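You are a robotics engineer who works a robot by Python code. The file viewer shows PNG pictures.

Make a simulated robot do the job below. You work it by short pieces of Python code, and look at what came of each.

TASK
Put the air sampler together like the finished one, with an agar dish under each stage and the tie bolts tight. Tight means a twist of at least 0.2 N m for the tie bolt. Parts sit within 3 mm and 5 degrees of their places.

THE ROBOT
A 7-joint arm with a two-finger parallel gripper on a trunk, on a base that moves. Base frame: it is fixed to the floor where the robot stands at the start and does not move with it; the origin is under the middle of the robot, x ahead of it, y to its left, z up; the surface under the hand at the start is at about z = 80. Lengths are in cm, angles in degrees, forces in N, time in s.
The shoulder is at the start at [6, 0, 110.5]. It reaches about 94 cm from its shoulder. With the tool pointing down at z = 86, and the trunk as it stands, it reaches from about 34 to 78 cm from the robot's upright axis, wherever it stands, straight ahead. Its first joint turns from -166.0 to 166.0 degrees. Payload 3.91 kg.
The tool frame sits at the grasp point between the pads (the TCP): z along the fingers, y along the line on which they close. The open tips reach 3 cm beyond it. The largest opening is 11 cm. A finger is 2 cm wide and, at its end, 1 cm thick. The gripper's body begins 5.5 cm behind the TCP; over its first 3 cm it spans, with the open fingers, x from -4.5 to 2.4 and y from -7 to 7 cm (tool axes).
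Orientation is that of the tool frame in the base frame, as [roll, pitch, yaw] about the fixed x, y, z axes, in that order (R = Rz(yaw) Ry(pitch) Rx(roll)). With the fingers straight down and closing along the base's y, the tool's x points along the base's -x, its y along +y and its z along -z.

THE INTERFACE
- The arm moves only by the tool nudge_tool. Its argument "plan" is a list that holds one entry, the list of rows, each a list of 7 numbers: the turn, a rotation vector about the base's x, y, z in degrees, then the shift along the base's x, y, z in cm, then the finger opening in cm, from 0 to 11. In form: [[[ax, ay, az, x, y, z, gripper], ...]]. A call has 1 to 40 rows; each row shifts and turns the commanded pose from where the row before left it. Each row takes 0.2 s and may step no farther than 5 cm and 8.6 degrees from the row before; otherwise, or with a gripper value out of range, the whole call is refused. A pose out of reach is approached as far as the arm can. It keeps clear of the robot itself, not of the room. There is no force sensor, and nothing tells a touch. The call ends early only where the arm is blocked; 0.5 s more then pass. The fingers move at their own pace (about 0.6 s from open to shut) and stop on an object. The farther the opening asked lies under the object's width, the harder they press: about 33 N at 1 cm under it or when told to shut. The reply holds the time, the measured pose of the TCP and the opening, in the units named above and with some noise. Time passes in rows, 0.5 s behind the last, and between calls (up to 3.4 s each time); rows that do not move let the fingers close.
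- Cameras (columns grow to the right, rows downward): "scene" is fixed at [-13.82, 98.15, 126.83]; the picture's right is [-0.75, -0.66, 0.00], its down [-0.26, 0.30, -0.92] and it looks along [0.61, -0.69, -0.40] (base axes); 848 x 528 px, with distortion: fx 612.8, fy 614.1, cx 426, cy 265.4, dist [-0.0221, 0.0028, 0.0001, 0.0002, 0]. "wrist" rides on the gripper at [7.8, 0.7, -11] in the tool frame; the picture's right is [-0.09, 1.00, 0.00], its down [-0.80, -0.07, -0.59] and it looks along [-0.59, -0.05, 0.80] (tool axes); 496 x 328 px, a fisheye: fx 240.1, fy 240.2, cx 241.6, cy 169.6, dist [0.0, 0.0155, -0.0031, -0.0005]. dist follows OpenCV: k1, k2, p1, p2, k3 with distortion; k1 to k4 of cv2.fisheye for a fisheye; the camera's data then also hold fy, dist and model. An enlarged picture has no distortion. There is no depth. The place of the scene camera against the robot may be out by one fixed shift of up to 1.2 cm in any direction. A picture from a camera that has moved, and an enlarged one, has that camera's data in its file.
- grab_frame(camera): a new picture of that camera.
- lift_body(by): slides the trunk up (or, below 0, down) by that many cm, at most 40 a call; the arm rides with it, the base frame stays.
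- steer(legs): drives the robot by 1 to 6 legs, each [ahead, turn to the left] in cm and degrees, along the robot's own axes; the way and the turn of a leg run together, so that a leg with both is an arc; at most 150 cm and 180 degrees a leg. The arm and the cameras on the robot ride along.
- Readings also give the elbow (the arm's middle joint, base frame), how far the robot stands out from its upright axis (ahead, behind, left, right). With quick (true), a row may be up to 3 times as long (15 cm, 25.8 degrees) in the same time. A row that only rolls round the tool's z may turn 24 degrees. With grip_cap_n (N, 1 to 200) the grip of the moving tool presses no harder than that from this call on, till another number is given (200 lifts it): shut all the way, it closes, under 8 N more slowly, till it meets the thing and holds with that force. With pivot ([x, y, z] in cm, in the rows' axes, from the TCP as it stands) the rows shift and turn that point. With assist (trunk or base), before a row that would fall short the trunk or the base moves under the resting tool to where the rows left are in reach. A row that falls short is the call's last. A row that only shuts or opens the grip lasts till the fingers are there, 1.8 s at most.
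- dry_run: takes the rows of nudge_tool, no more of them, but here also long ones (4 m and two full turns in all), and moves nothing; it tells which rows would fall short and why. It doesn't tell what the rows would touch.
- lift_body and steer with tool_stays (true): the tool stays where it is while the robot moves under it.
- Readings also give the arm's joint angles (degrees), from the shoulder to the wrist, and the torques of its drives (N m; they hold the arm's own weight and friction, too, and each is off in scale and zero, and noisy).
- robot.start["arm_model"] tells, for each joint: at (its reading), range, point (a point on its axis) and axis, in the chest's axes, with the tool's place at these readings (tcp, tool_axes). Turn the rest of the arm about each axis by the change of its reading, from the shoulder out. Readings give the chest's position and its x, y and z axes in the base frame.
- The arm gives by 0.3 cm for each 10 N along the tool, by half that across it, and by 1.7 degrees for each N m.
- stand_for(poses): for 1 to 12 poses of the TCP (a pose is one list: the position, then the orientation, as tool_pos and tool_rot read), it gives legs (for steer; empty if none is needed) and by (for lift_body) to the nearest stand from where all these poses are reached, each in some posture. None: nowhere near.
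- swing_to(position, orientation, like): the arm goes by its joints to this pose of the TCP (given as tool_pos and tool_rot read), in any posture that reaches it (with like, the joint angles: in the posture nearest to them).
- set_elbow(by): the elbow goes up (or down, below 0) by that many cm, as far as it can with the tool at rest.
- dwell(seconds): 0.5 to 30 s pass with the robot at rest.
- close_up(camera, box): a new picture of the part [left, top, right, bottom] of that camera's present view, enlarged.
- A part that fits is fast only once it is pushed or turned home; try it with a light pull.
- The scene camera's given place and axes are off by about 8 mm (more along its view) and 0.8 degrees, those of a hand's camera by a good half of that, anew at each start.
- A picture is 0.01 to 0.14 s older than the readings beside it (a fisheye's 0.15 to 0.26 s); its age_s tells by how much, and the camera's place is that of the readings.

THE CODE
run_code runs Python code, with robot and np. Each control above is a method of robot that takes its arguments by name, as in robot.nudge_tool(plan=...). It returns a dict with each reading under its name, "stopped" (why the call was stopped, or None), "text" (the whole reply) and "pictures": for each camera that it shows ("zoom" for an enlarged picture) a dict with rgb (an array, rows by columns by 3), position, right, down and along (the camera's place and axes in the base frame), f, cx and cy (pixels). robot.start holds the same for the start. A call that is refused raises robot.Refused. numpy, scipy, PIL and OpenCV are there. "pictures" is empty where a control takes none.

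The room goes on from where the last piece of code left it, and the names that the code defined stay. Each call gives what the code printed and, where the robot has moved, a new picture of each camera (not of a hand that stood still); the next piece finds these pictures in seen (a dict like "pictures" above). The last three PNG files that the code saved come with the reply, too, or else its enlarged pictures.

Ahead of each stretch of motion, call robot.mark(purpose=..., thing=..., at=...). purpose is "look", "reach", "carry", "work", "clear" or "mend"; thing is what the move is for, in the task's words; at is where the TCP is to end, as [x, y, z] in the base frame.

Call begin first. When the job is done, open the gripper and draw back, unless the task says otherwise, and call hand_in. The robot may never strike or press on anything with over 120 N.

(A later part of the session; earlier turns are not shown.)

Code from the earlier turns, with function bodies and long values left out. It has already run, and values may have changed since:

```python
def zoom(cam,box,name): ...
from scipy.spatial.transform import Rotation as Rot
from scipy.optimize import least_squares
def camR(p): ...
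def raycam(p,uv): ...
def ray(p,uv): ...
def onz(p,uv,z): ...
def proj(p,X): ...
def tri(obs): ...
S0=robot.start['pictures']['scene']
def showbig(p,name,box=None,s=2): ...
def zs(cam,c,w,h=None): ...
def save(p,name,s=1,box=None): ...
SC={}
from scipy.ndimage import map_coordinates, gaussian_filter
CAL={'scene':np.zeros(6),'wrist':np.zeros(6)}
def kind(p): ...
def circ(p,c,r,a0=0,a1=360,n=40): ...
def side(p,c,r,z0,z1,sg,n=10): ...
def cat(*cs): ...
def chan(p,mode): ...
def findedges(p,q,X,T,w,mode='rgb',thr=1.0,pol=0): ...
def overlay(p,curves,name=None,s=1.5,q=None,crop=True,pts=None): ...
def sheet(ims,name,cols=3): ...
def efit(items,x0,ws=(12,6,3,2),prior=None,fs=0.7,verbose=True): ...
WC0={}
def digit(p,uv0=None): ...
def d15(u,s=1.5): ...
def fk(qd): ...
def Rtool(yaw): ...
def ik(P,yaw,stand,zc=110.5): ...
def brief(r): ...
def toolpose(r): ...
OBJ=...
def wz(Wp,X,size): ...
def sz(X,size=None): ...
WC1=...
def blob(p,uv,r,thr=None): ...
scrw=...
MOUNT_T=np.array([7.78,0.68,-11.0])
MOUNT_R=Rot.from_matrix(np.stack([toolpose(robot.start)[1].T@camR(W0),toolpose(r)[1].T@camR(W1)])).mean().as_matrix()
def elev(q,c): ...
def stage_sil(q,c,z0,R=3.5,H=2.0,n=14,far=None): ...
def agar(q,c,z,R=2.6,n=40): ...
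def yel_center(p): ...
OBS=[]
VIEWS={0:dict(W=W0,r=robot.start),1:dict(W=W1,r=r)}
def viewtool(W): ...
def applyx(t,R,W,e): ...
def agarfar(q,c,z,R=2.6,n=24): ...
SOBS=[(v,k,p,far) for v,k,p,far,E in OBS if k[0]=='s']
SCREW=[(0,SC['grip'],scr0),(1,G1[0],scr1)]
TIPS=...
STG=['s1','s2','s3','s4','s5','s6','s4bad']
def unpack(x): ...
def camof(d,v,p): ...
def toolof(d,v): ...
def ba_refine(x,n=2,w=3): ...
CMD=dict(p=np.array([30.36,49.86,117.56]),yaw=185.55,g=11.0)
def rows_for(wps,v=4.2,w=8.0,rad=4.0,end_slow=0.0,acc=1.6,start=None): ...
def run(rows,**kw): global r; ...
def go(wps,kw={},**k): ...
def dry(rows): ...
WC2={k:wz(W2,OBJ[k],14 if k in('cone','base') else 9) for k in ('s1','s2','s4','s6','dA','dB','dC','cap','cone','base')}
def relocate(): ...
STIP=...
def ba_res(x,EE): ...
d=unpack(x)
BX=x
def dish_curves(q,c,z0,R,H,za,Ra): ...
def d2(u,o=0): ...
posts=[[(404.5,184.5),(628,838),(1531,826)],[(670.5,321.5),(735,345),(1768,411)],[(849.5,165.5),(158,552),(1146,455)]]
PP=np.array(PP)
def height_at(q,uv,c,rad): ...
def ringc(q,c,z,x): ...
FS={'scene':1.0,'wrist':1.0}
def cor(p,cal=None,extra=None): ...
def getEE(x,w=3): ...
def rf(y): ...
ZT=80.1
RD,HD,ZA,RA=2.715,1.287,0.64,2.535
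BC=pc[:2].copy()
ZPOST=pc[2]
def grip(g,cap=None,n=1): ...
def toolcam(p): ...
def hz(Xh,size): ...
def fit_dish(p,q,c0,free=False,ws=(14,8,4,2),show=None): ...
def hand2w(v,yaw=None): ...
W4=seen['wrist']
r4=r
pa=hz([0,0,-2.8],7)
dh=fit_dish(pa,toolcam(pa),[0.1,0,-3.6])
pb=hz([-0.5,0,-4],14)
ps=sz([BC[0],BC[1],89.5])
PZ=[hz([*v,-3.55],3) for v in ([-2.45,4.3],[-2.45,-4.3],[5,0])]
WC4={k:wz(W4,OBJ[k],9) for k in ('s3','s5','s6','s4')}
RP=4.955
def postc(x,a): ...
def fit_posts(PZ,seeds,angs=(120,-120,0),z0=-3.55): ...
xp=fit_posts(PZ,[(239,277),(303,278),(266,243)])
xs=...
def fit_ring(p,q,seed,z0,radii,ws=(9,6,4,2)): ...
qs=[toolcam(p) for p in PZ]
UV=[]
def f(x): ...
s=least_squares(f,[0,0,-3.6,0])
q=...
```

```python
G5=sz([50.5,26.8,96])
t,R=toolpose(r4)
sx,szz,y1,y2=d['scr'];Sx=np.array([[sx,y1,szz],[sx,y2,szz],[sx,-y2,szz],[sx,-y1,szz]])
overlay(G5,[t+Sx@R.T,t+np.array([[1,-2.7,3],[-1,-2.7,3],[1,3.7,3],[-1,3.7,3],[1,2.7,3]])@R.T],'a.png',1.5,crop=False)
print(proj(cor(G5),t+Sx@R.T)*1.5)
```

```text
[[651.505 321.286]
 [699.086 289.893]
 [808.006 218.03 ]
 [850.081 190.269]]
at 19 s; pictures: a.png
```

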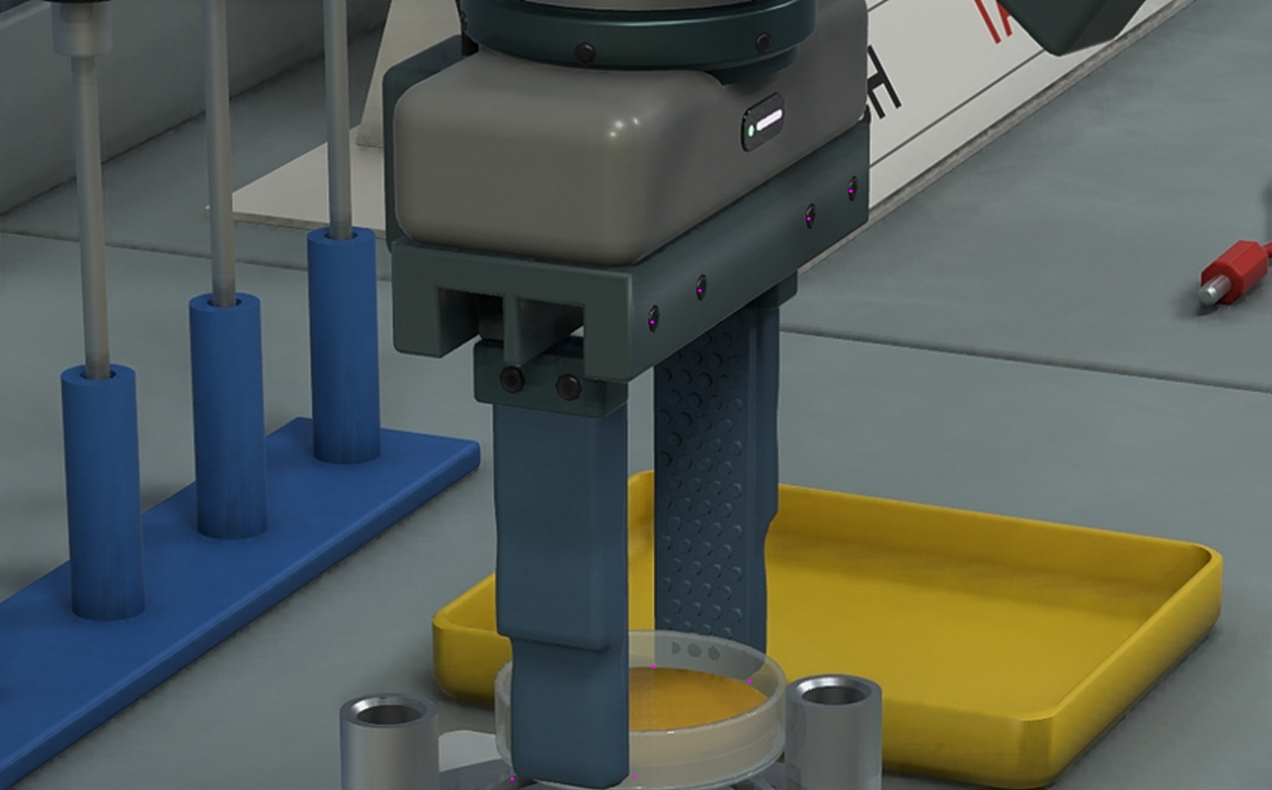

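```python
SCREW.append((4,G5,[d15(u) for u in [(654,318.5),(701,287.5),(810.5,215.5),(852.5,188)]]))
POBS=[]
for i,(a,b,c) in enumerate(posts):
    POBS+=[(i,'S',SC['base'],d15(a),0.7),(i,0,WC0['base'],d2(b),0.7),(i,2,WC2['base'],d2(c,992),0.7)]
for i,p,uv in zip((1,2,0),PZ,UV): POBS.append((i,4,p,uv,0.7))
TIPS0=list(TIPS);STIP0=list(STIP)
def rf(y,EE,fs=0.3):
    global TIPS,STIP
    FS['scene'],FS['wrist']=1+y[-2]/100,1+y[-1]/100
    pad,tz,hw=y[-5:-2];pp=y[-10:-5]
    adj=lambda X:(X[0]*hw,np.sign(X[1])*(abs(X[1])+pad),tz)
    TIPS=[(p,uv,adj(X)) for p,uv,X in TIPS0];STIP=[(v,p,uv,adj(X)) for v,p,uv,X in STIP0]
    x=y[:-10];o=ba_res(x,EE);d=unpack(x);out=[]
    for i,v,p,uv,sg in POBS:
        a=np.radians(pp[3]+120*i);X=np.array([pp[0]+pp[4]*np.cos(a),pp[1]+pp[4]*np.sin(a),pp[2]])
        out.append((proj(camof(d,v,p),X)[0]-uv)/sg)
    rf.po=np.array(out)
    return np.r_[o,np.concatenate(out),y[-2:]/fs,pad/0.1,(tz-3)/0.03,(hw-1)/0.05]
EE=getEE(np.r_[BX,np.zeros(6)])[:-4]+[o[4] for o in OBS[-4:]]
y=np.r_[BX,np.zeros(6),BC,ZPOST,17.75,4.955,0,3,1,0,0]
ba_res.rob=False
y=least_squares(rf,y,args=(EE,),loss='soft_l1',max_nfev=15).x
rf(y,EE);EE=getEE(y[:-10]);ba_res.rob=True
s=least_squares(rf,y,args=(EE,),max_nfev=20);y=s.x;rf(y,EE);d=unpack(y[:-10])
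print(2*s.cost,y[-10:],np.sqrt(np.diag(np.linalg.inv(s.jac.T@s.jac)))[-10:]);print(d);print(rf.po.T)
print([round(float(np.sqrt(np.mean(np.square(o)))),2) for o in ba_res.parts])
for v in VIEWS:
    t,R=toolof(d,v);print(v,t,Rot.from_matrix(R).as_euler('xyz',degrees=True),VIEWS[v]['r']['tool_pos'],VIEWS[v]['r']['tool_rot'])
```

```text
733.2090682362102 [50.619 26.968 89.109 17.794  4.92   0.128  2.997  0.993 -0.24   0.241] [0.04  0.035 0.048 0.09  0.009 0.026 0.03  0.012 0.102 0.06 ]
{'cal': {'scene': array([ 0.621,  0.828,  0.278, -0.292, -0.032, -0.015]), 'wrist': array([ 0.002, -0.034,  0.136,  0.517, -0.265,  0.103])}, 'zt': np.float64(80.10875495150772), 'R': np.float64(3.471547422252933), 'H': np.float64(1.9701187165438405), 'scr': array([ 2.29 , -6.351,  4.625,  2.541]), 'xy': {'s1': array([25.312, 60.18 ]), 's2': array([33.682, 44.624]), 's3': array([46.257, 47.436]), 's4': array([47.951,  1.833]), 's5': array([55.43 , 61.407]), 's6': array([52.585, 72.386]), 's4bad': array([71.561, 72.472])}, 'ex': {0: array([ 0.043, -0.088, -0.166,  0.034,  0.027,  0.007]), 1: array([ 0.027,  0.094,  0.367, -0.102,  0.109, -0.11 ]), 2: array([-0.191,  0.023, -0.025, -0.057,  0.172,  0.053]), 3: array([ 0.256,  0.009,  0.05 ,  0.157, -0.145, -0.033]), 4: array([ 0.108, -0.08 , -0.029, -0.153, -0.055,  0.087])}}
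[[ 3.993  0.986  1.309  1.18  -0.984 -0.427 -0.429  3.448  2.892  2.191 -3.568 -0.826]
 [ 2.218 -2.421 -2.936  1.128 -0.247  0.025  1.814 -0.67   1.116  1.542  1.332  0.247]]
[0.45, 0.34, 0.31, 0.36, 0.42, 0.43, 0.34, 0.37, 0.41, 0.28, 0.57, 0.42, 0.66, 0.7, 0.32, 0.32, 0.59, 0.43, 0.35, 0.35, 0.49, 0.8, 0.55, 0.92, 0.34, 0.41, 1.51, 0.82, 0.45, 0.55, 1.31, 3.02, 0.25, 1.15, 0.92, 1.0, 0.55, 0.36, 0.3, 0.48, 2.01, 1.71, 1.44, 1.64, 1.12, 0.25, 1.17, 0.19, 1.03, 0.19, 0.23, 0.97, 0.03, 0.74, 0.31, 1.18, 0.9, 1.46, 1.34, 1.45, 1.67, 0.75, 1.36, 0.6, 1.22, 1.01, 1.56, 1.39, 0.71, 0.53, 1.33, 1.11, 0.47]
0 [ 31.769  26.273 117.494] [-179.929    0.044  179.773] [31.71, 26.34, 117.63] [-179.9, 0.0, 180.0]
1 [ 30.298  50.036 117.454] [-179.95    -0.047 -174.073] [30.34, 49.87, 117.56] [-179.9, 0.0, -174.5]
2 [ 36.08   27.003 105.907] [-179.833   -0.061 -162.315] [36.14, 27.0, 105.85] [180.0, 0.1, -162.1]
3 [36.215 22.838 87.949] [ 179.761   -0.409 -162.254] [36.13, 23.0, 87.89] [179.9, -0.3, -162.2]
4 [50.438 26.731 92.783] [ 179.656    0.072 -162.289] [50.36, 26.78, 92.66] [179.7, 0.0, -162.2]
at 19 s; pictures: none, as the robot has not moved
```

```python
def vis_unpack(z):
    d=dict(zt=z[0],R=3.5,H=z[1],xy={k:z[2+2*i:4+2*i] for i,k in enumerate(STG)},pp=z[16:21],fs=z[21:23])
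    d['cal']={'scene':z[23:29],'wrist':np.zeros(6)}
    d['ex']={v:z[29+6*i:35+6*i] for i,v in enumerate(VIEWS)}
    return d
def vis_res(z,EE,fsig=1e-3):
    d=vis_unpack(z);FS['scene'],FS['wrist']=1+d['fs']/100;out=[]
    for (v,k,p,far),(e,nr,ok) in zip(SOBS,EE):
        q=camof(d,v,p);X,_=stage_sil(q,d['xy'][k],d['zt'],d['R'],d['H'],far=far)
        rr=(((proj(q,X)-e)*nr).sum(1))[ok];out.append(np.sign(rr)*np.sqrt(np.log1p((rr/0.6)**2)))
    pp=d['pp'];po=[]
    for i,v,p,uv,sg in POBS:
        a=np.radians(pp[3]+120*i);X=np.array([pp[0]+pp[4]*np.cos(a),pp[1]+pp[4]*np.sin(a),pp[2]])
        po.append((proj(camof(d,v,p),X)[0]-uv)/sg)
    vis_res.po=np.array(po);vis_res.parts=out
    return np.r_[np.concatenate(out),np.concatenate(po),z[29:]/3,d['fs']/fsig]
z=np.r_[80,2,np.concatenate([d['xy'][k] for k in STG]),y[-10:-5],0,0,d['cal']['scene'],np.zeros(30)]
for fsig in (1e-2,3):
    s=least_squares(vis_res,z,args=(EE,fsig),max_nfev=30);z=s.x;vis_res(z,EE,fsig);dv=vis_unpack(z)
    print(2*s.cost,dv['zt'],dv['H'],dv['pp'],dv['fs'],dv['cal']['scene']);print(vis_res.po.T);print([round(float(np.sqrt(np.mean(np.square(o)))),2) for o in vis_res.parts])
    for v in VIEWS: print(v,dv['ex'][v])
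FS.update(scene=1.0,wrist=1.0)
```

```text
467.6072153347703 80.3064537331148 1.9836296651678298 [51.24  26.634 89.372 17.858  5.003] [-0.003 -0.   ] [ 0.563  0.773  0.187 -0.407 -0.591 -0.603]
[[ 1.058  0.627  0.159  0.245 -0.143 -0.114  0.291  0.405 -0.572  0.213 -0.144 -0.048]
 [ 0.474  0.862  0.037  1.124 -0.297  1.07   0.355  0.481  2.244  0.119 -0.438 -0.394]]
[0.61, 0.53, 0.4, 0.46, 0.58, 0.54, 0.46, 0.52, 0.53, 0.31, 0.77, 0.58, 0.86, 0.86, 0.49, 0.39, 0.79, 0.59, 0.46, 0.47, 0.6, 0.6, 0.46, 0.51, 0.47, 0.51, 0.67]
0 [ 0.137  0.014 -0.161  0.448  0.149  0.284]
1 [0.094 0.089 0.346 0.098 0.445 0.137]
2 [-0.132  0.033 -0.059  0.118  0.29   0.228]
3 [ 0.234 -0.325 -0.077  0.199  0.064 -0.062]
4 [-0.03   0.174 -0.139  0.139  0.103  0.412]
460.3880590832921 80.29006189064853 1.9867259117043214 [51.262 26.616 89.363 17.86   5.006] [-0.241  0.001] [ 0.579  0.758  0.199 -0.383 -0.564 -0.406]
[[ 1.135  0.633  0.193  0.199 -0.211 -0.135  0.263  0.381 -0.606  0.259 -0.194 -0.014]
 [ 0.637  0.82   0.115  1.097 -0.172  1.217  0.441  0.522  2.357  0.108 -0.485 -0.431]]
[0.58, 0.49, 0.42, 0.45, 0.56, 0.55, 0.45, 0.55, 0.54, 0.32, 0.76, 0.59, 0.87, 0.84, 0.5, 0.34, 0.76, 0.6, 0.46, 0.43, 0.6, 0.6, 0.47, 0.52, 0.47, 0.53, 0.64]
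0 [ 0.109 -0.02  -0.171  0.43   0.156  0.282]
1 [0.079 0.025 0.344 0.062 0.443 0.104]
2 [-0.148  0.014 -0.066  0.117  0.283  0.224]
3 [ 0.225 -0.302 -0.078  0.219  0.042 -0.062]
4 [-0.043  0.163 -0.141  0.155  0.088  0.409]
at 19 s; pictures: none, as the robot has not moved
```

```python
FS['scene'],FS['wrist']=1+dv['fs']/100
for v,p,uvs in SCREW:
    qv=camof(dv,v,VIEWS[v]['W']);Rv=camR(qv);o=[]
    for (pw,uw),us in zip(scrw,uvs):
        qq=cor(pw,dv['cal']);qq.update(position=qv['position'],right=qv['right'],down=qv['down'],along=qv['along'])
        X,e=tri([(qq,uw),(camof(dv,'S',p),us)]);o.append(np.r_[MOUNT_T+MOUNT_R@(Rv.T@(X-qv['position'])),e[0]*2])
    print(v,np.array(o).ravel())
ims=[]
for (v,k,p,far),(e,nr,ok) in zip(SOBS,EE):
    if v in(3,4):
        q=camof(dv,v,p);ims.append(overlay(p,[stage_sil(q,dv['xy'][k],dv['zt'],3.5,dv['H'],far=far)],q=q,s=1.2))
sheet(ims,'a.png')
FS.update(scene=1.0,wrist=1.0)
```

```text
0 [ 2.21   4.098 -6.666  0.036  2.207  2.013 -6.67   0.028  2.197 -3.066 -6.667  0.021  2.189 -5.162 -6.664  0.017]
1 [ 2.142  4.139 -6.676  0.067  2.139  2.039 -6.675  0.069  2.155 -3.055 -6.682  0.065  2.173 -5.129 -6.69   0.059]
2 [ 2.163  4.125 -6.656  0.005  2.152  2.028 -6.655  0.017  2.128 -3.098 -6.638  0.02   2.136 -5.202 -6.642  0.015]
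3 [ 2.181  4.093 -6.72   0.085  2.173  2.012 -6.716  0.088  2.175 -3.063 -6.72   0.094  2.167 -5.162 -6.707  0.083]
4 [ 2.131  4.197 -6.447  0.285  2.094  2.062 -6.422  0.28   2.002 -3.245 -6.359  0.267  1.922 -5.519 -6.3    0.263]
at 19 s; pictures: a.png
```

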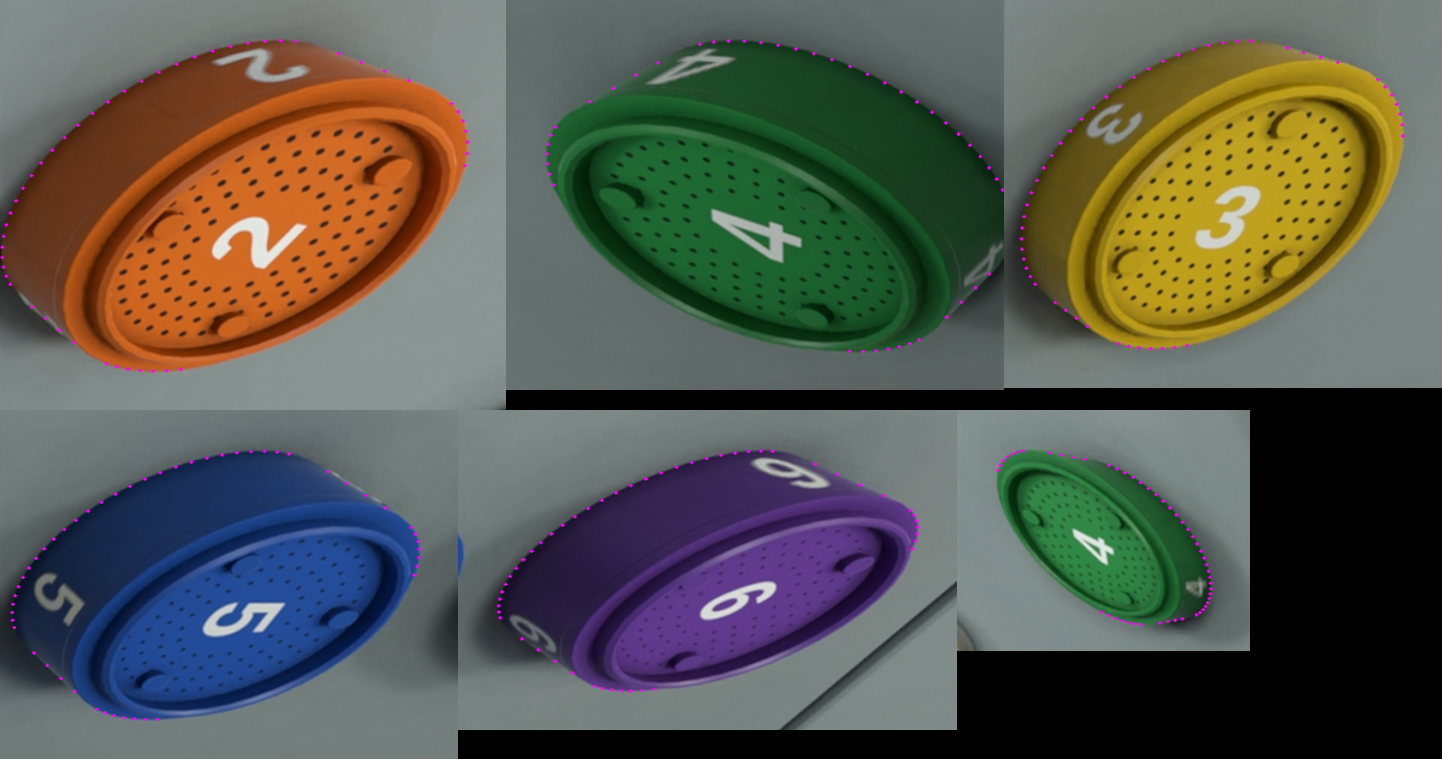

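```python
print([VIEWS[v]['W']['age_s'] for v in VIEWS],[p['age_s'] for p in PZ])
def measure_posts(z0=-3.6,seeds=None):
    PZ=[hz([*v,z0],3) for v in ([-2.45,4.3],[-2.45,-4.3],[5,0])]
    qs=[toolcam(p) for p in PZ];UV=[]
    for p,q,s in zip(PZ,qs,seeds):
        xx,uv=fit_ring(p,q,s,z0,[0.915,0.718],ws=(16,9,6,4,2));UV.append(uv)
    f=lambda x: np.concatenate([proj(q,postc(x,a))[0]-uv for q,a,uv in zip(qs,(120,-120,0),UV)])
    s=least_squares(f,[0,0,z0,0]);print(s.x,s.fun,PZ[0]['position'],PZ[0]['age_s']);return s.x,PZ,UV
xp,PZb,UVb=measure_posts(-3.55,[(239,277),(303,278),(266,243)])
```

```text
[0.228, 0.255, 0.225, 0.243, 0.245] [0.245, 0.245, 0.245]
fit [(0.11, 33, 36), (0.1, 35, 36)]
fit [(0.18, 35, 36), (0.14, 34, 36)]
fit [(0.17, 36, 36), (0.14, 35, 36)]
[ 0.397  0.135 -3.965  0.32 ] [ 0.289  0.608 -0.641  0.1    0.436 -0.923] [ 42.98  25.   103.69] 0.245
at 19 s; pictures: 121_zoom.png, 122_zoom.png, 123_zoom.png
```

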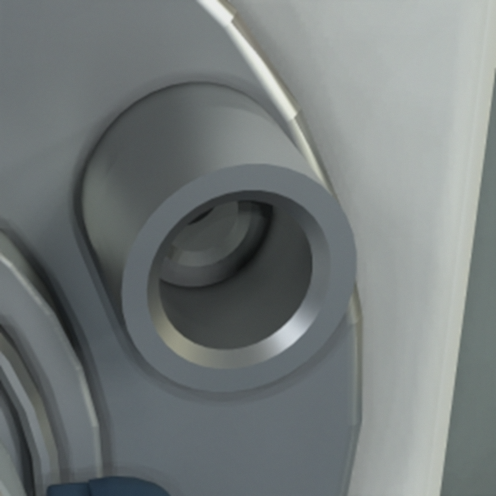

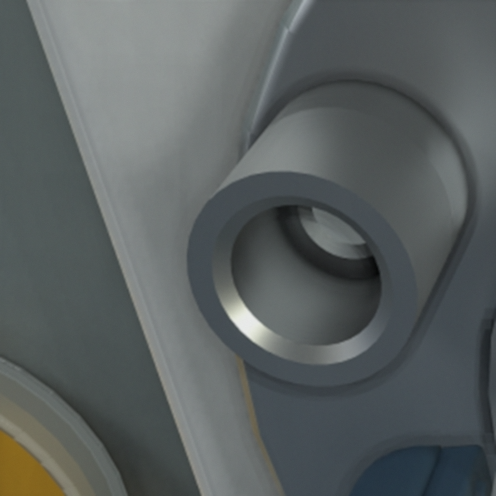

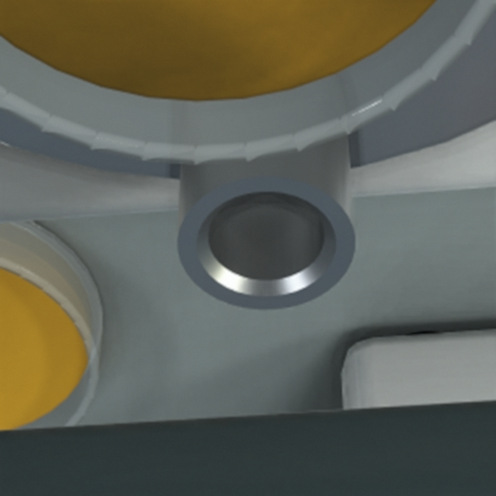

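```python
r=robot.dwell(seconds=0.5);brief(r)
xp,PZb,UVb=measure_posts(-3.55,[(239,268),(300,270),(266,245)])
sheet([p['rgb'] for p in PZb],'a.png')
```

```text
stopped None t 19.1 pos [50.33, 26.76, 92.67] rot [179.7, 0.0, -162.2] gap 5.39 q [-16.7, 31.6, -18.4, 119.1, 18.7, 32.1, -27.3] tau [0.3, -17.93, -1.67, -5.37, 0.01, 0.07, -0.04] chest [1.26, 20.69, 110.36] base [1.23, 20.17, 5.7]
fit [(1.6, 5, 36), (1.47, 9, 36)]
fit [(1.25, 9, 36), (1.71, 7, 36)]
fit [(1.0, 14, 36), (1.0, 14, 36)]
[ 0.265  0.132 -3.783  0.453] [ 1.811  0.746 -1.346  1.726 -0.667 -3.183] [ 42.94  24.98 103.7 ] 0.255
at 19 s; pictures: scene, wrist, a.png
```

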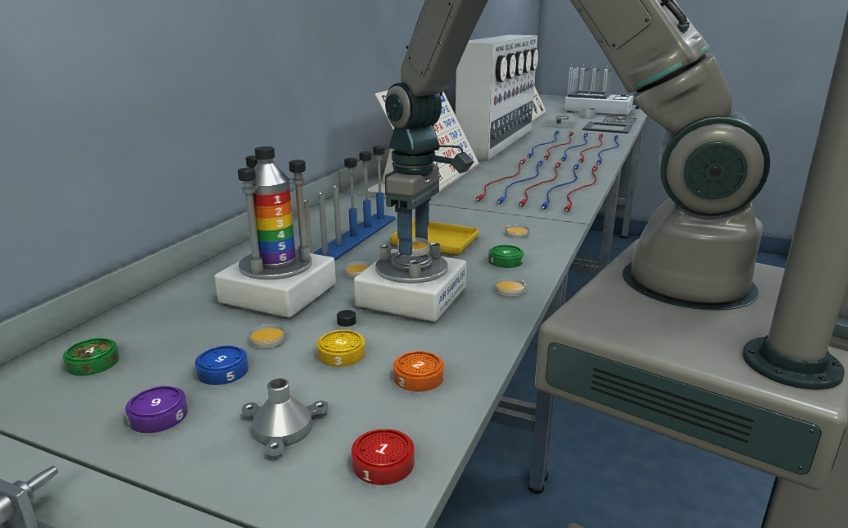

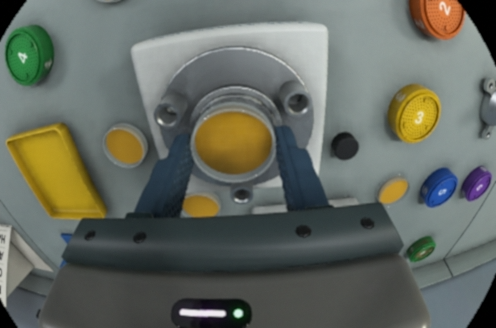

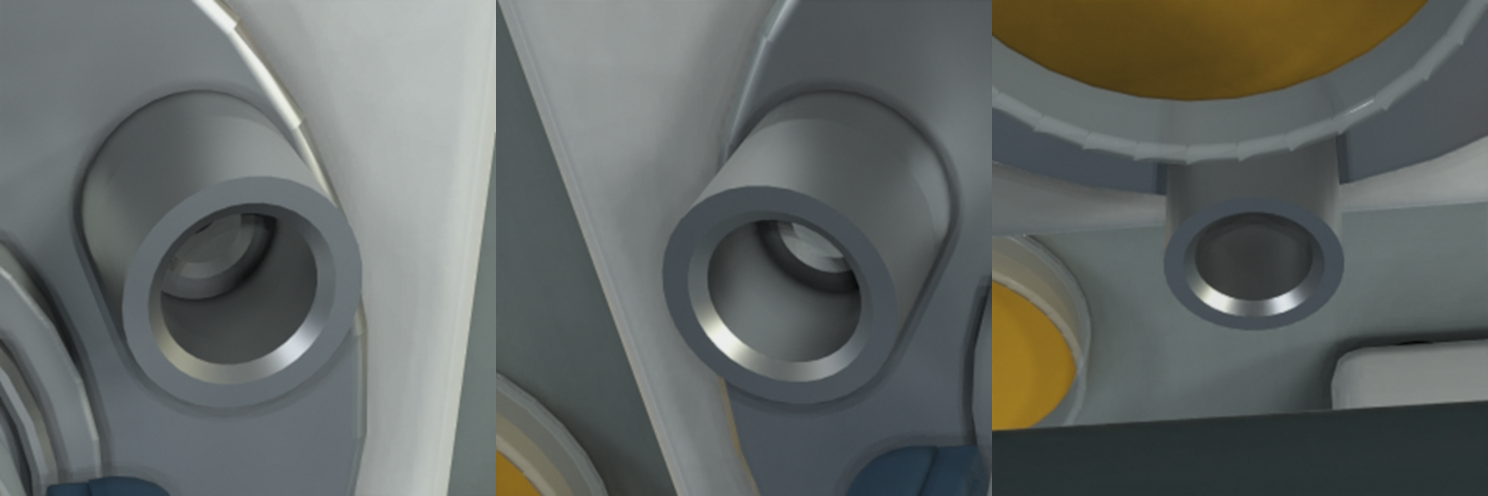

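```python
W4=seen['wrist'];r4=r;VIEWS[4]=dict(W=W4,r=r4)
xp,PZ,UV=measure_posts(-3.55,[(242,292),(283,294),(262,263)])
WC4={k:wz(W4,OBJ[k],9) for k in ('s3','s5','s6','s4')}
del SOBS[-4:];del OBS[-4:]
for k in ('s3','s5','s6','s4'):
    p=WC4[k];q=cor(p);c=onz(q,digit(p)[0],ZT+2)[0];far=False
    xx=efit([(p,lambda x:(q,)+stage_sil(q,x[:2],ZT,x[2],2*x[2]/3.52,far=far),'chroma')],[c[0],c[1],3.45],ws=(16,8,4,3));print(k,xx,d['xy'][k])
    SOBS.append((4,k,p,far));OBS.append((4,k,p,far,efit.E[0]))
del POBS[-3:]
for i,p,uv in zip((1,2,0),PZ,UV): POBS.append((i,4,p,uv,0.7))
EE=EE[:-4]+[o[4] for o in OBS[-4:]]
ba_res.rob=False
y=least_squares(rf,y,args=(EE,),loss='soft_l1',max_nfev=15).x
rf(y,EE);EE=getEE(y[:-10]);ba_res.rob=True
s=least_squares(rf,y,args=(EE,0.01),max_nfev=20);y=s.x;rf(y,EE);d=unpack(y[:-10])
print(2*s.cost,y[-10:],np.sqrt(np.diag(np.linalg.inv(s.jac.T@s.jac)))[-10:]);print(d);print(rf.po.T)
print([round(float(np.sqrt(np.mean(np.square(o)))),2) for o in ba_res.parts])
for v in VIEWS:
    t,R=toolof(d,v);print(v,t,Rot.from_matrix(R).as_euler('xyz',degrees=True),VIEWS[v]['r']['tool_pos'],VIEWS[v]['r']['tool_rot'])
FS.update(scene=1.0,wrist=1.0);save(PZ[0],'a.png')
```

```text
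fit [(0.12, 33, 36), (0.1, 36, 36)]
fit [(0.12, 35, 36), (0.11, 36, 36)]
fit [(0.11, 36, 36), (0.12, 36, 36)]
[ 0.377  0.086 -3.616  0.341] [-0.206  0.226 -0.117 -0.308  0.421  0.096] [ 42.94  24.98 103.7 ] 0.255
fit [(0.2, 48, 50)]
s3 [46.371 47.419  3.464] [46.257 47.436]
fit [(0.17, 47, 50)]
s5 [55.473 61.403  3.461] [55.43  61.407]
fit [(0.13, 48, 50)]
s6 [52.597 72.367  3.462] [52.585 72.386]
fit [(0.11, 48, 50)]
s4 [48.219  1.907  3.446] [47.951  1.833]
369.7596191779688 [50.667 26.962 89.105 17.839  4.964  0.098  2.997  0.992 -0.001 -0.002] [0.039 0.034 0.048 0.087 0.009 0.025 0.03  0.012 0.01  0.01 ]
{'cal': {'scene': array([ 0.559,  0.789,  0.196, -0.232, -0.131, -0.221]), 'wrist': array([ 0.022, -0.022,  0.063,  0.522, -0.281,  0.219])}, 'zt': np.float64(80.1154016625753), 'R': np.float64(3.470753350401536), 'H': np.float64(1.9679032303260464), 'scr': array([ 2.259, -6.363,  4.603,  2.529]), 'xy': {'s1': array([25.274, 60.157]), 's2': array([33.66, 44.61]), 's3': array([46.214, 47.454]), 's4': array([47.975,  1.861]), 's5': array([55.363, 61.438]), 's6': array([52.509, 72.417]), 's4bad': array([71.428, 72.529])}, 'ex': {0: array([ 0.086, -0.082, -0.134,  0.069, -0.016,  0.031]), 1: array([ 0.08 ,  0.133,  0.393, -0.081,  0.063, -0.075]), 2: array([-0.14 ,  0.029, -0.008, -0.045,  0.142,  0.079]), 3: array([ 0.236, -0.113,  0.011,  0.103, -0.1  , -0.008]), 4: array([ 0.001, -0.02 , -0.102, -0.169,  0.018, -0.026])}}
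[[ 0.948  0.546  0.182  0.217 -0.356  0.06   0.33   0.406 -0.683  0.232 -0.075 -0.05 ]
 [ 0.434  0.761  0.114  1.145  0.089  0.877  0.298  0.692  2.094  0.079 -0.454 -0.403]]
[0.47, 0.36, 0.26, 0.32, 0.42, 0.41, 0.36, 0.39, 0.39, 0.22, 0.57, 0.41, 0.64, 0.69, 0.34, 0.27, 0.6, 0.41, 0.3, 0.39, 0.47, 0.55, 0.44, 0.35, 0.33, 0.37, 0.42, 0.49, 0.68, 0.72, 0.97, 0.42, 0.31, 1.1, 0.84, 1.16, 0.89, 0.56, 0.32, 0.57, 0.38, 0.38, 0.54, 0.52, 1.2, 0.32, 0.9, 0.26, 0.95, 0.22, 0.12, 1.04, 0.14, 0.69, 0.56, 1.27, 0.81, 1.63, 0.92, 1.13, 1.82, 0.55, 1.22, 0.71, 1.06, 1.01, 1.04, 1.22, 0.48, 0.4, 1.24, 0.37, 0.69]
0 [ 31.804  26.243 117.517] [-179.972    0.037  179.806] [31.71, 26.34, 117.63] [-179.9, 0.0, 180.0]
1 [ 30.312  50.003 117.484] [ 179.993   -0.08  -174.046] [30.34, 49.87, 117.56] [-179.9, 0.0, -174.5]
2 [ 36.09   26.985 105.934] [-179.883   -0.051 -162.298] [36.14, 27.0, 105.85] [180.0, 0.1, -162.1]
3 [36.186 22.875 87.989] [ 179.818   -0.299 -162.293] [36.13, 23.0, 87.89] [179.9, -0.3, -162.2]
4 [50.381 26.755 92.674] [ 179.737    0.027 -162.373] [50.33, 26.76, 92.67] [179.7, 0.0, -162.2]
at 19 s; pictures: a.png
```

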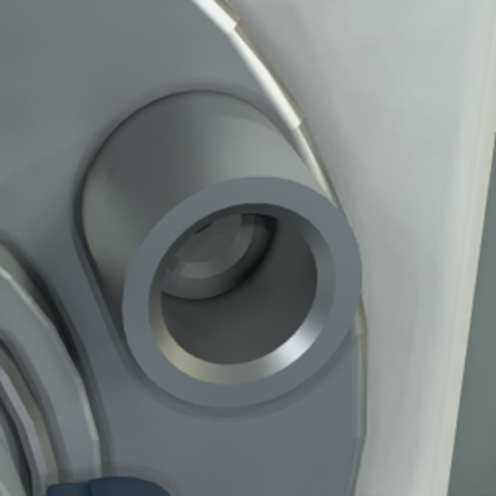

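```python
CAL.update(d['cal']);ZT=80.1;RS,HS=3.471,1.972;RP=4.964;RD,HD,ZA,RA=2.72,1.29,0.64,2.54
BC=y[-10:-8].copy();ZPOST=y[-8];BYAW=y[-7]
for k in STG: OBJ[k]=[*d['xy'][k],ZT+2]
def pnp_posts(PZ,UV,z0=-3.6):
    qs=[toolcam(p) for p in PZ]
    f=lambda x: np.concatenate([proj(q,postc(x,a))[0]-uv for q,a,uv in zip(qs,(120,-120,0),UV)])
    s=least_squares(f,[0,0,z0,0]);return s.x
xp=pnp_posts(PZ,UV);pa=hz([0,0,-2.8],7);dh=fit_dish(pa,toolcam(pa),[0.1,0,-3.6]);print(xp,dh)
dxy=hand2w(xp[:2]-dh[:2]);dz=(xp[2]-1.45)-dh[2];print(dxy,dz)
def still(n=2): return [[0,0,0,0,0,0,None]]*n
def fixg(rows):
    g=CMD['g'];out=[]
    for a in rows:
        a=list(a)
        if a[6] is None: a[6]=g
        g=a[6];out.append(a)
    return out
_run=run
def run(rows,**kw): return _run(fixg(rows),**kw)
def go(wps,kw={},settle=2,**k): return run(rows_for(wps,**k)+still(settle),**kw)
def down_rows(dxy,dz,fr=((0.8,0.3),(0.2,0.35),(0,0.22),(0,0.13)),dyaw=0):
    return [[0,0,float(dyaw*a),float(dxy[0]*a),float(dxy[1]*a),float(dz*b),None] for a,b in fr]
r=run(down_rows(dxy,dz+0.03)+still(2))
PZ=[hz([*v,-2.15],3) for v in ([-2.38,4.3],[-2.38,-4.3],[5.06,0])]
pa=hz([0,0,-2.8],8);print(fit_dish(pa,toolcam(pa),[0.1,0,-3.6]))
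sheet([p['rgb'] for p in PZ],'a.png');save(pa,'b.png',1.5);save(sz([BC[0],BC[1],88.5]),'c.png',1.5)
```

```text
fit [(0.28, 24, 24), (0.31, 18, 24), (0.5, 21, 24)]
[ 0.334  0.091 -3.567  0.308] [ 0.062  0.004 -3.579]
[0.233 0.166] -1.437741673491212
stopped None t 20.4 pos [50.7, 26.89, 91.33] rot [179.7, 0.0, -162.2] gap 5.39 q [-15.9, 33.6, -17.3, 118.5, 19.5, 30.6, -27.8] tau [0.15, -18.09, -1.52, -5.11, 0.04, 0.05, -0.06] chest [1.26, 20.69, 110.36] base [1.23, 20.17, 5.7]
  cmd [50.72  27.073 91.292] 197.8 meas-cmd [-0.02  -0.183  0.038] 0.0 rows 6
fit [(0.26, 24, 24), (0.6, 17, 24), (0.41, 24, 24)]
[ 0.067  0.001 -3.581]
at 20 s; pictures: scene, wrist, a.png, b.png, c.png
```

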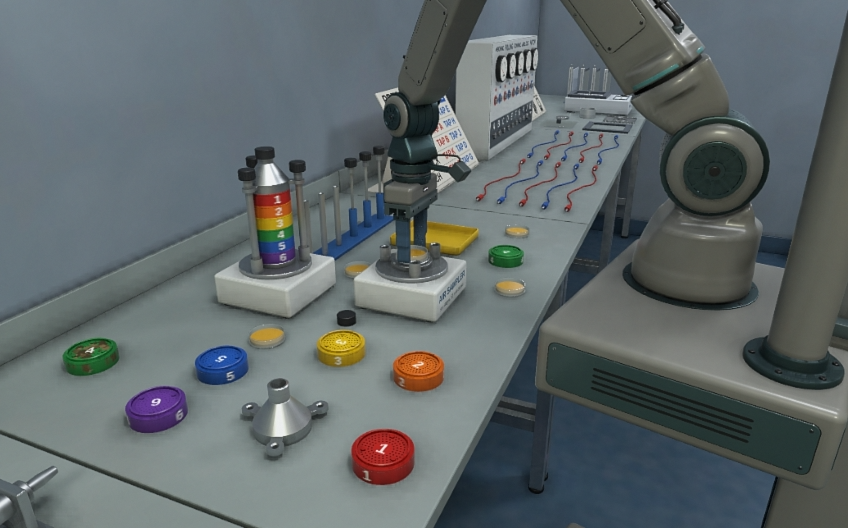

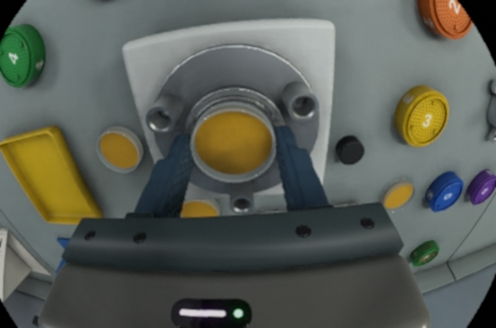

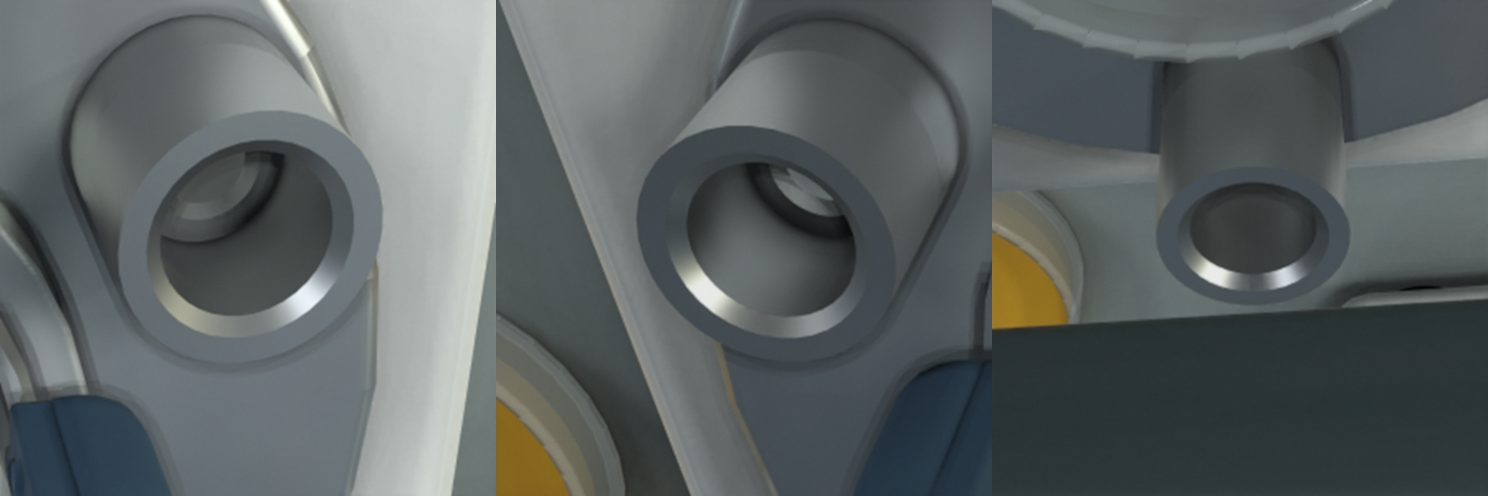

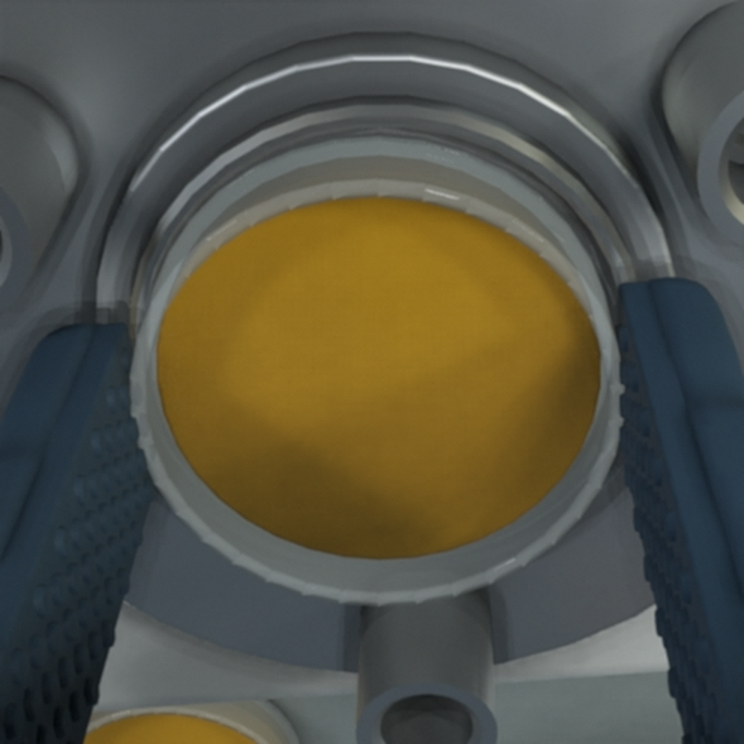

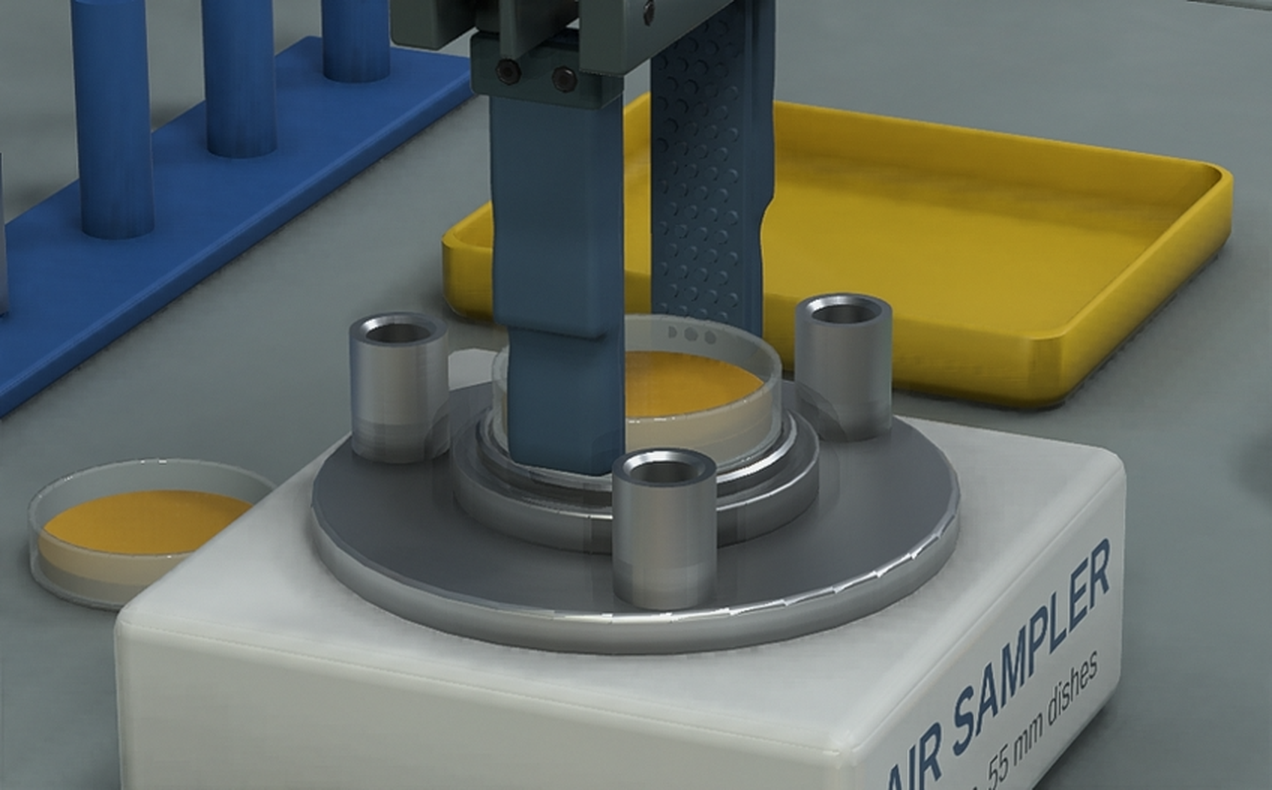

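```python
UV=[]
for p,s in zip(PZ,[(251,236),(271,244),(261,235)]):
    xx,uv=fit_ring(p,toolcam(p),s,-2.2,[0.92,0.72],ws=(16,9,6,4,2));UV.append(uv)
print('posts in hand',pnp_posts(PZ,UV,-2.2))
# finished sampler: its stage joints
p=SC['finB'];q=cor(p);pT=SC['finT'];qT=cor(pT)
fp=onz(q,d15([(468,422),(895,321)]),ZPOST);print(fp,np.linalg.norm(fp[0]-fp[1]))
mid=fp.mean(0);nn=np.array([-(fp[1]-fp[0])[1],(fp[1]-fp[0])[0],0]);nn/=np.linalg.norm(nn)
FC=(mid+nn*RP/2*np.sign(nn[0]))[:2];print('finished centre',FC,np.degrees(np.arctan2(*(fp[0][:2]-FC)[::-1])))
items=[(p,lambda x,i=i:(q,)+circ(q,[x[0],x[1],x[2]+i*x[3]],RS,-25,75,20),'chroma') for i in (0,1,2,3,4)]+[(pT,lambda x,i=i:(qT,)+circ(qT,[x[0],x[1],x[2]+i*x[3]],RS,-25,75,20),'chroma') for i in (4,5,6)]
items+=[(pT,lambda x:(qT,)+side(qT,x,RS,x[2]+3.3*x[3],x[2]+5.8*x[3],1),'chroma')]
xf=efit(items,[*FC,87.46,1.975],ws=(10,6,3,2),prior=lambda x:[(x[2]-87.46)/0.01]);print(xf)
overlay(pT,[it[1](xf)[1] for it in items[5:]],'a.png',q=qT,crop=False)
def bump_az(p,q,c,z):
    A=chan(p,'gray')[...,0];gy,gx=np.gradient(A);best=[]
    for rb in (2.15,2.2,2.25):
      for a in np.arange(0,120,1.0):
        sc=0
        for k in range(3):
            cc=[c[0]+rb*np.cos(np.radians(a+120*k)),c[1]+rb*np.sin(np.radians(a+120*k)),z+0.2]
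            X,T=circ(q,cc,0.29,-80,80,16);uv=proj(q,X);t=proj(q,X+0.01*T)-uv;t/=np.linalg.norm(t,axis=1)[:,None]
            sc+=np.abs(map_coordinates(gx,uv.T[::-1],order=1)*t[:,1]-map_coordinates(gy,uv.T[::-1],order=1)*t[:,0]).clip(0,12).mean()
        best.append((sc,a,rb))
    return max(best)
BAZ={};ims=[]
for k in ('s1','s2','s3','s4','s5','s6'):
    q=cor(SC[k]);sc,a,rb=bump_az(SC[k],q,OBJ[k],ZT+HS);BAZ[k]=a;c=OBJ[k];print(k,sc,a,rb,'pick yaw',197.8+((a-BYAW+60)%120-60))
    ims.append(overlay(SC[k],[circ(q,[c[0]+rb*np.cos(np.radians(a+120*j)),c[1]+rb*np.sin(np.radians(a+120*j)),ZT+HS+0.2],0.29,0,330,12) for j in range(3)],q=q))
sheet(ims,'b.png')
```

```text
fit [(0.11, 36, 36), (0.12, 36, 36)]
fit [(0.14, 36, 36), (0.09, 34, 36)]
fit [(0.15, 36, 36), (0.16, 36, 36)]
posts in hand [ 0.005  0.107 -2.16   0.323]
[[67.738 46.105 89.105]
 [65.888 37.7   89.105]] 8.605849177254955
finished centre [69.237 41.369] 107.56234819100837
fit [(0.16, 20, 20), (0.17, 20, 20), (0.17, 20, 20), (0.42, 20, 20), (0.14, 20, 20), (0.1, 20, 20), (0.07, 20, 20), (0.09, 20, 20), (0.23, 10, 10)]
[69.425 41.27  87.46   2.   ]
s1 31.04776882000293 45.0 2.2 pick yaw 224.96133618274078
s2 29.92111142728358 31.0 2.15 pick yaw 210.96133618274078
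s3 33.826709279811624 71.0 2.2 pick yaw 250.96133618274078
s4 30.520690480345422 10.0 2.2 pick yaw 189.96133618274078
s5 31.172013100743396 106.0 2.2 pick yaw 165.96133618274078
s6 30.90776504575798 21.0 2.2 pick yaw 200.96133618274078
at 20 s; pictures: a.png, b.png
```

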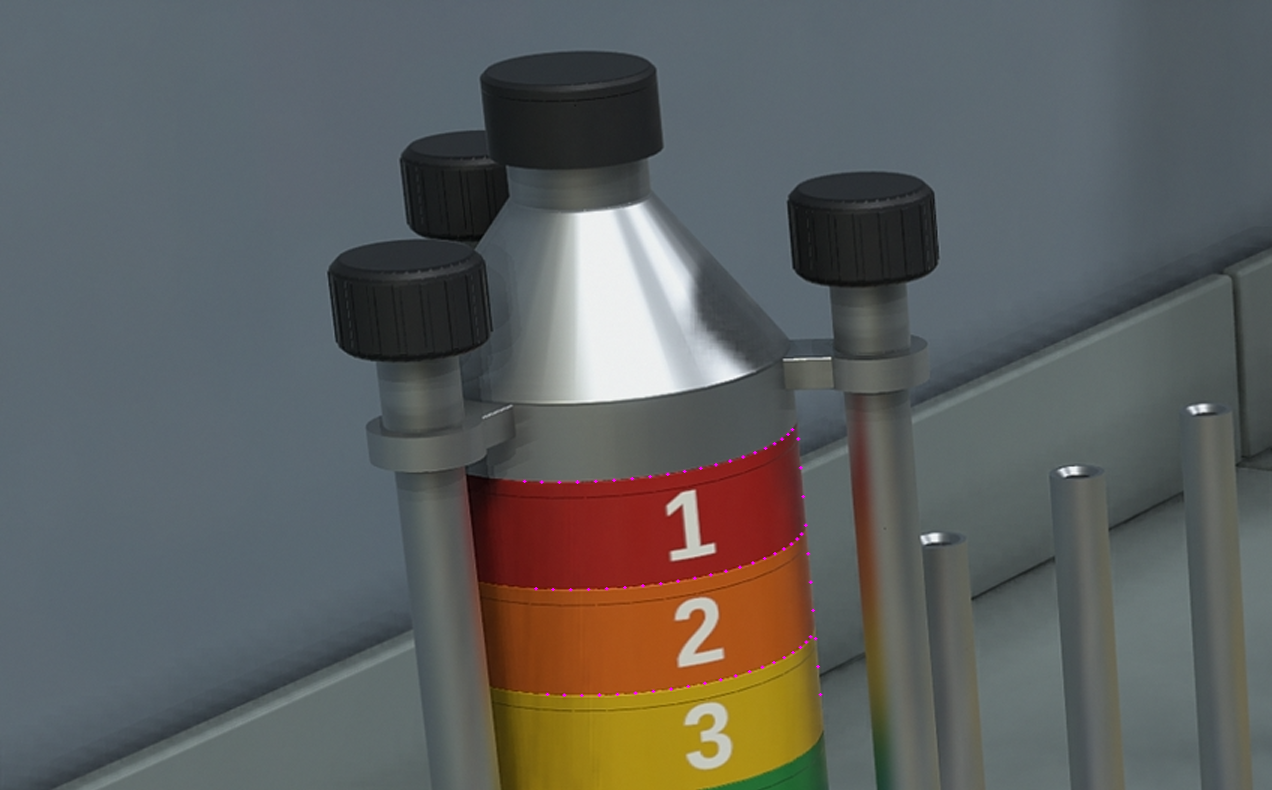

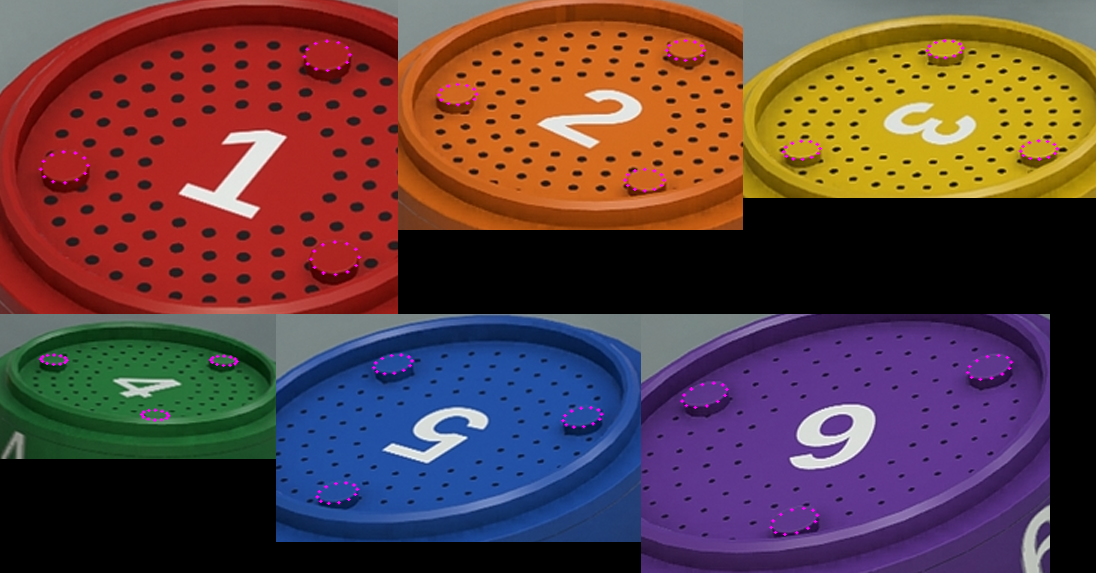

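```python
FC=xf[:2].copy();HP=1.99
qs_=cor(SC['tubes']);qb_=cor(SC['boltsT'])
print('rack plate corner h',onz(qs_,d15([(1266,322),(1266,343)]),ZT+0.8)[0],onz(qs_,d15([(1262,344)]),ZT))
rack=onz(qs_,d15([(637,651),(760,570),(896,487),(1020,406),(1134,332)]),ZT+0.8);print(rack,np.linalg.norm(np.diff(rack,axis=0),axis=1))
for c,u in zip(rack,[(603,114),(733,51)]): print('tube top',height_at(qs_,d15(u),c,1e-3))
for c,u in zip(rack[2:],[(886,252),(1011,180),(1127,113)]): print('holder top',height_at(qs_,d15(u),c,1e-3))
for c,u in zip(rack[2:],[(507,250),(638,195),(758,144)]): print('knob top',height_at(qb_,d15(u),c,1e-3))
t1=onz(qs_,d15((467,181)),height_at(qs_,d15((603,114)),rack[0],1e-3));print('tube1',t1)
fb=FC+RP*np.array([np.cos(np.radians(227.6)),np.sin(np.radians(227.6))])
for nm,u,rad in [('knob top',(861,187),1e-3),('knob bottom',(867,285),1.35),('lug top',(875,361),1.0),('lug bottom',(878,391),1.0)]: print(nm,height_at(qT,d15(u),fb,rad))
for nm,u,rad in [('cap top',(568,68),1e-3),('cap bottom',(572,168),1.65),('neck base',(580,210),1.3),('cone base',(600,403),3.47)]: print(nm,height_at(qT,d15(u),FC,rad))
q0=cor(S0)
print('tray',onz(q0,[(391,235),(417,220),(479,228),(458,247)],ZT+2))
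for k in ('dD','dE'):
    p=WC0[k];q=camof(d,0,p);c=onz(q,yel_center(p),ZT+ZA)[0]
    xx=efit([(p,lambda x:(q,)+circ(q,[x[0],x[1],ZT+ZA],RA,105,255,24),'yellow')],c[:2],ws=(12,6,3));OBJ[k]=[*xx,ZT+ZA];print(k,xx)
for k in ('dB','dC','dF'):
    p=SC[k];q=cor(p);c=onz(q,yel_center(p),ZT+ZA)[0]
    xx=efit([(p,lambda x:(q,)+agar(q,x[:2],ZT+ZA,RA),'yellow')],c[:2],ws=(10,6,4,3),verbose=False);print(k,xx);OBJ[k]=[*xx,ZT+ZA]
p=SC['cap'];q=cor(p);c=onz(q,d15((639,358)),ZT+1.6)[0]
capf=lambda q,x:cat(circ(q,[x[0],x[1],ZT],x[2],-75,75,20),side(q,x,x[2],ZT+0.2,ZT+1.2,1,5),side(q,x,x[2],ZT+0.2,ZT+1.2,-1,5),circ(q,[x[0],x[1],ZT+x[3]],x[2]-0.1,120,240,14))
xc=efit([(p,lambda x:(q,)+capf(q,x),'gray')],[c[0],c[1],1.6,1.6]);print('cap',xc);OBJ['cap']=[xc[0],xc[1],ZT+xc[3]]
lugs=[]
for a,b in [((333,294),(1037-992,729-496)),((959,274),(1195-992,924-496)),((554,637),(1327-992,662-496))]:
    X,e=tri([(cor(SC['cone']),d15(a)),(camof(d,1,WC1['cone']),b)]);lugs.append(X);print('lug',X,e)
lugs=np.array(lugs);cc=lugs.mean(0);print(cc,np.degrees(np.arctan2(lugs[:,1]-cc[1],lugs[:,0]-cc[0])),np.linalg.norm(lugs-cc,axis=1))
print('neck top',tri([(cor(SC['cone']),d15((584,86))),(camof(d,1,WC1['cone']),(1225-992,838-496))]))
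OBJ['cone']=list(cc)
```

```text
rack plate corner h [82.216 -2.305 80.9  ] [[82.681 -2.622 80.1  ]]
[[76.778 24.237 80.9  ]
 [78.526 18.959 80.9  ]
 [80.276 12.955 80.9  ]
 [82.296  6.75  80.9  ]
 [84.279  0.602 80.9  ]] [5.56  6.254 6.525 6.459]
tube top 93.486055016049
tube top 93.47020513002514
holder top 86.9123235362803
holder top 86.89067115830838
holder top 86.90356087925286
knob top 97.82982359024793
knob top 97.79525017235662
knob top 97.78513308299158
tube1 [[75.054 29.344 93.486]]
knob top 103.83649723865007
knob bottom 102.35228851595984
lug top 100.8459247381488
lug bottom 100.28145767001735
cap top 106.13382046201885
cap bottom 104.69375165782895
neck base 103.85079501506108
cone base 100.87572638704808
tray [[71.953  9.896 82.1  ]
 [74.351 -1.21  82.1  ]
 [60.419 -6.071 82.1  ]
 [56.805  6.104 82.1  ]]
fit [(0.07, 24, 24)]
dD [65.998 25.214]
fit [(0.05, 24, 24)]
dE [58.431 15.067]
dB [39.695 12.917]
dC [ 54.899 -12.967]
dF [57.852 52.099]
fit [(0.04, 44, 44)]
cap [52.956 40.253  1.533  1.496]
lug [40.86  62.159 80.218] [4.08916660882605, 4.089166608826044]
lug [38.544 61.735 84.732] [3.639898731294309, 3.6398987312943327]
lug [35.262 67.265 81.54 ] [0.06541831511488731, 0.06541831511489174]
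[38.222 63.72  82.163] [-30.606 -80.79  129.857] [3.63  3.262 4.66 ]
neck top (array([38.726, 63.703, 86.478]), [0.027665830526253345, 0.02766583052625051])
at 20 s; pictures: none, as the robot has not moved
```

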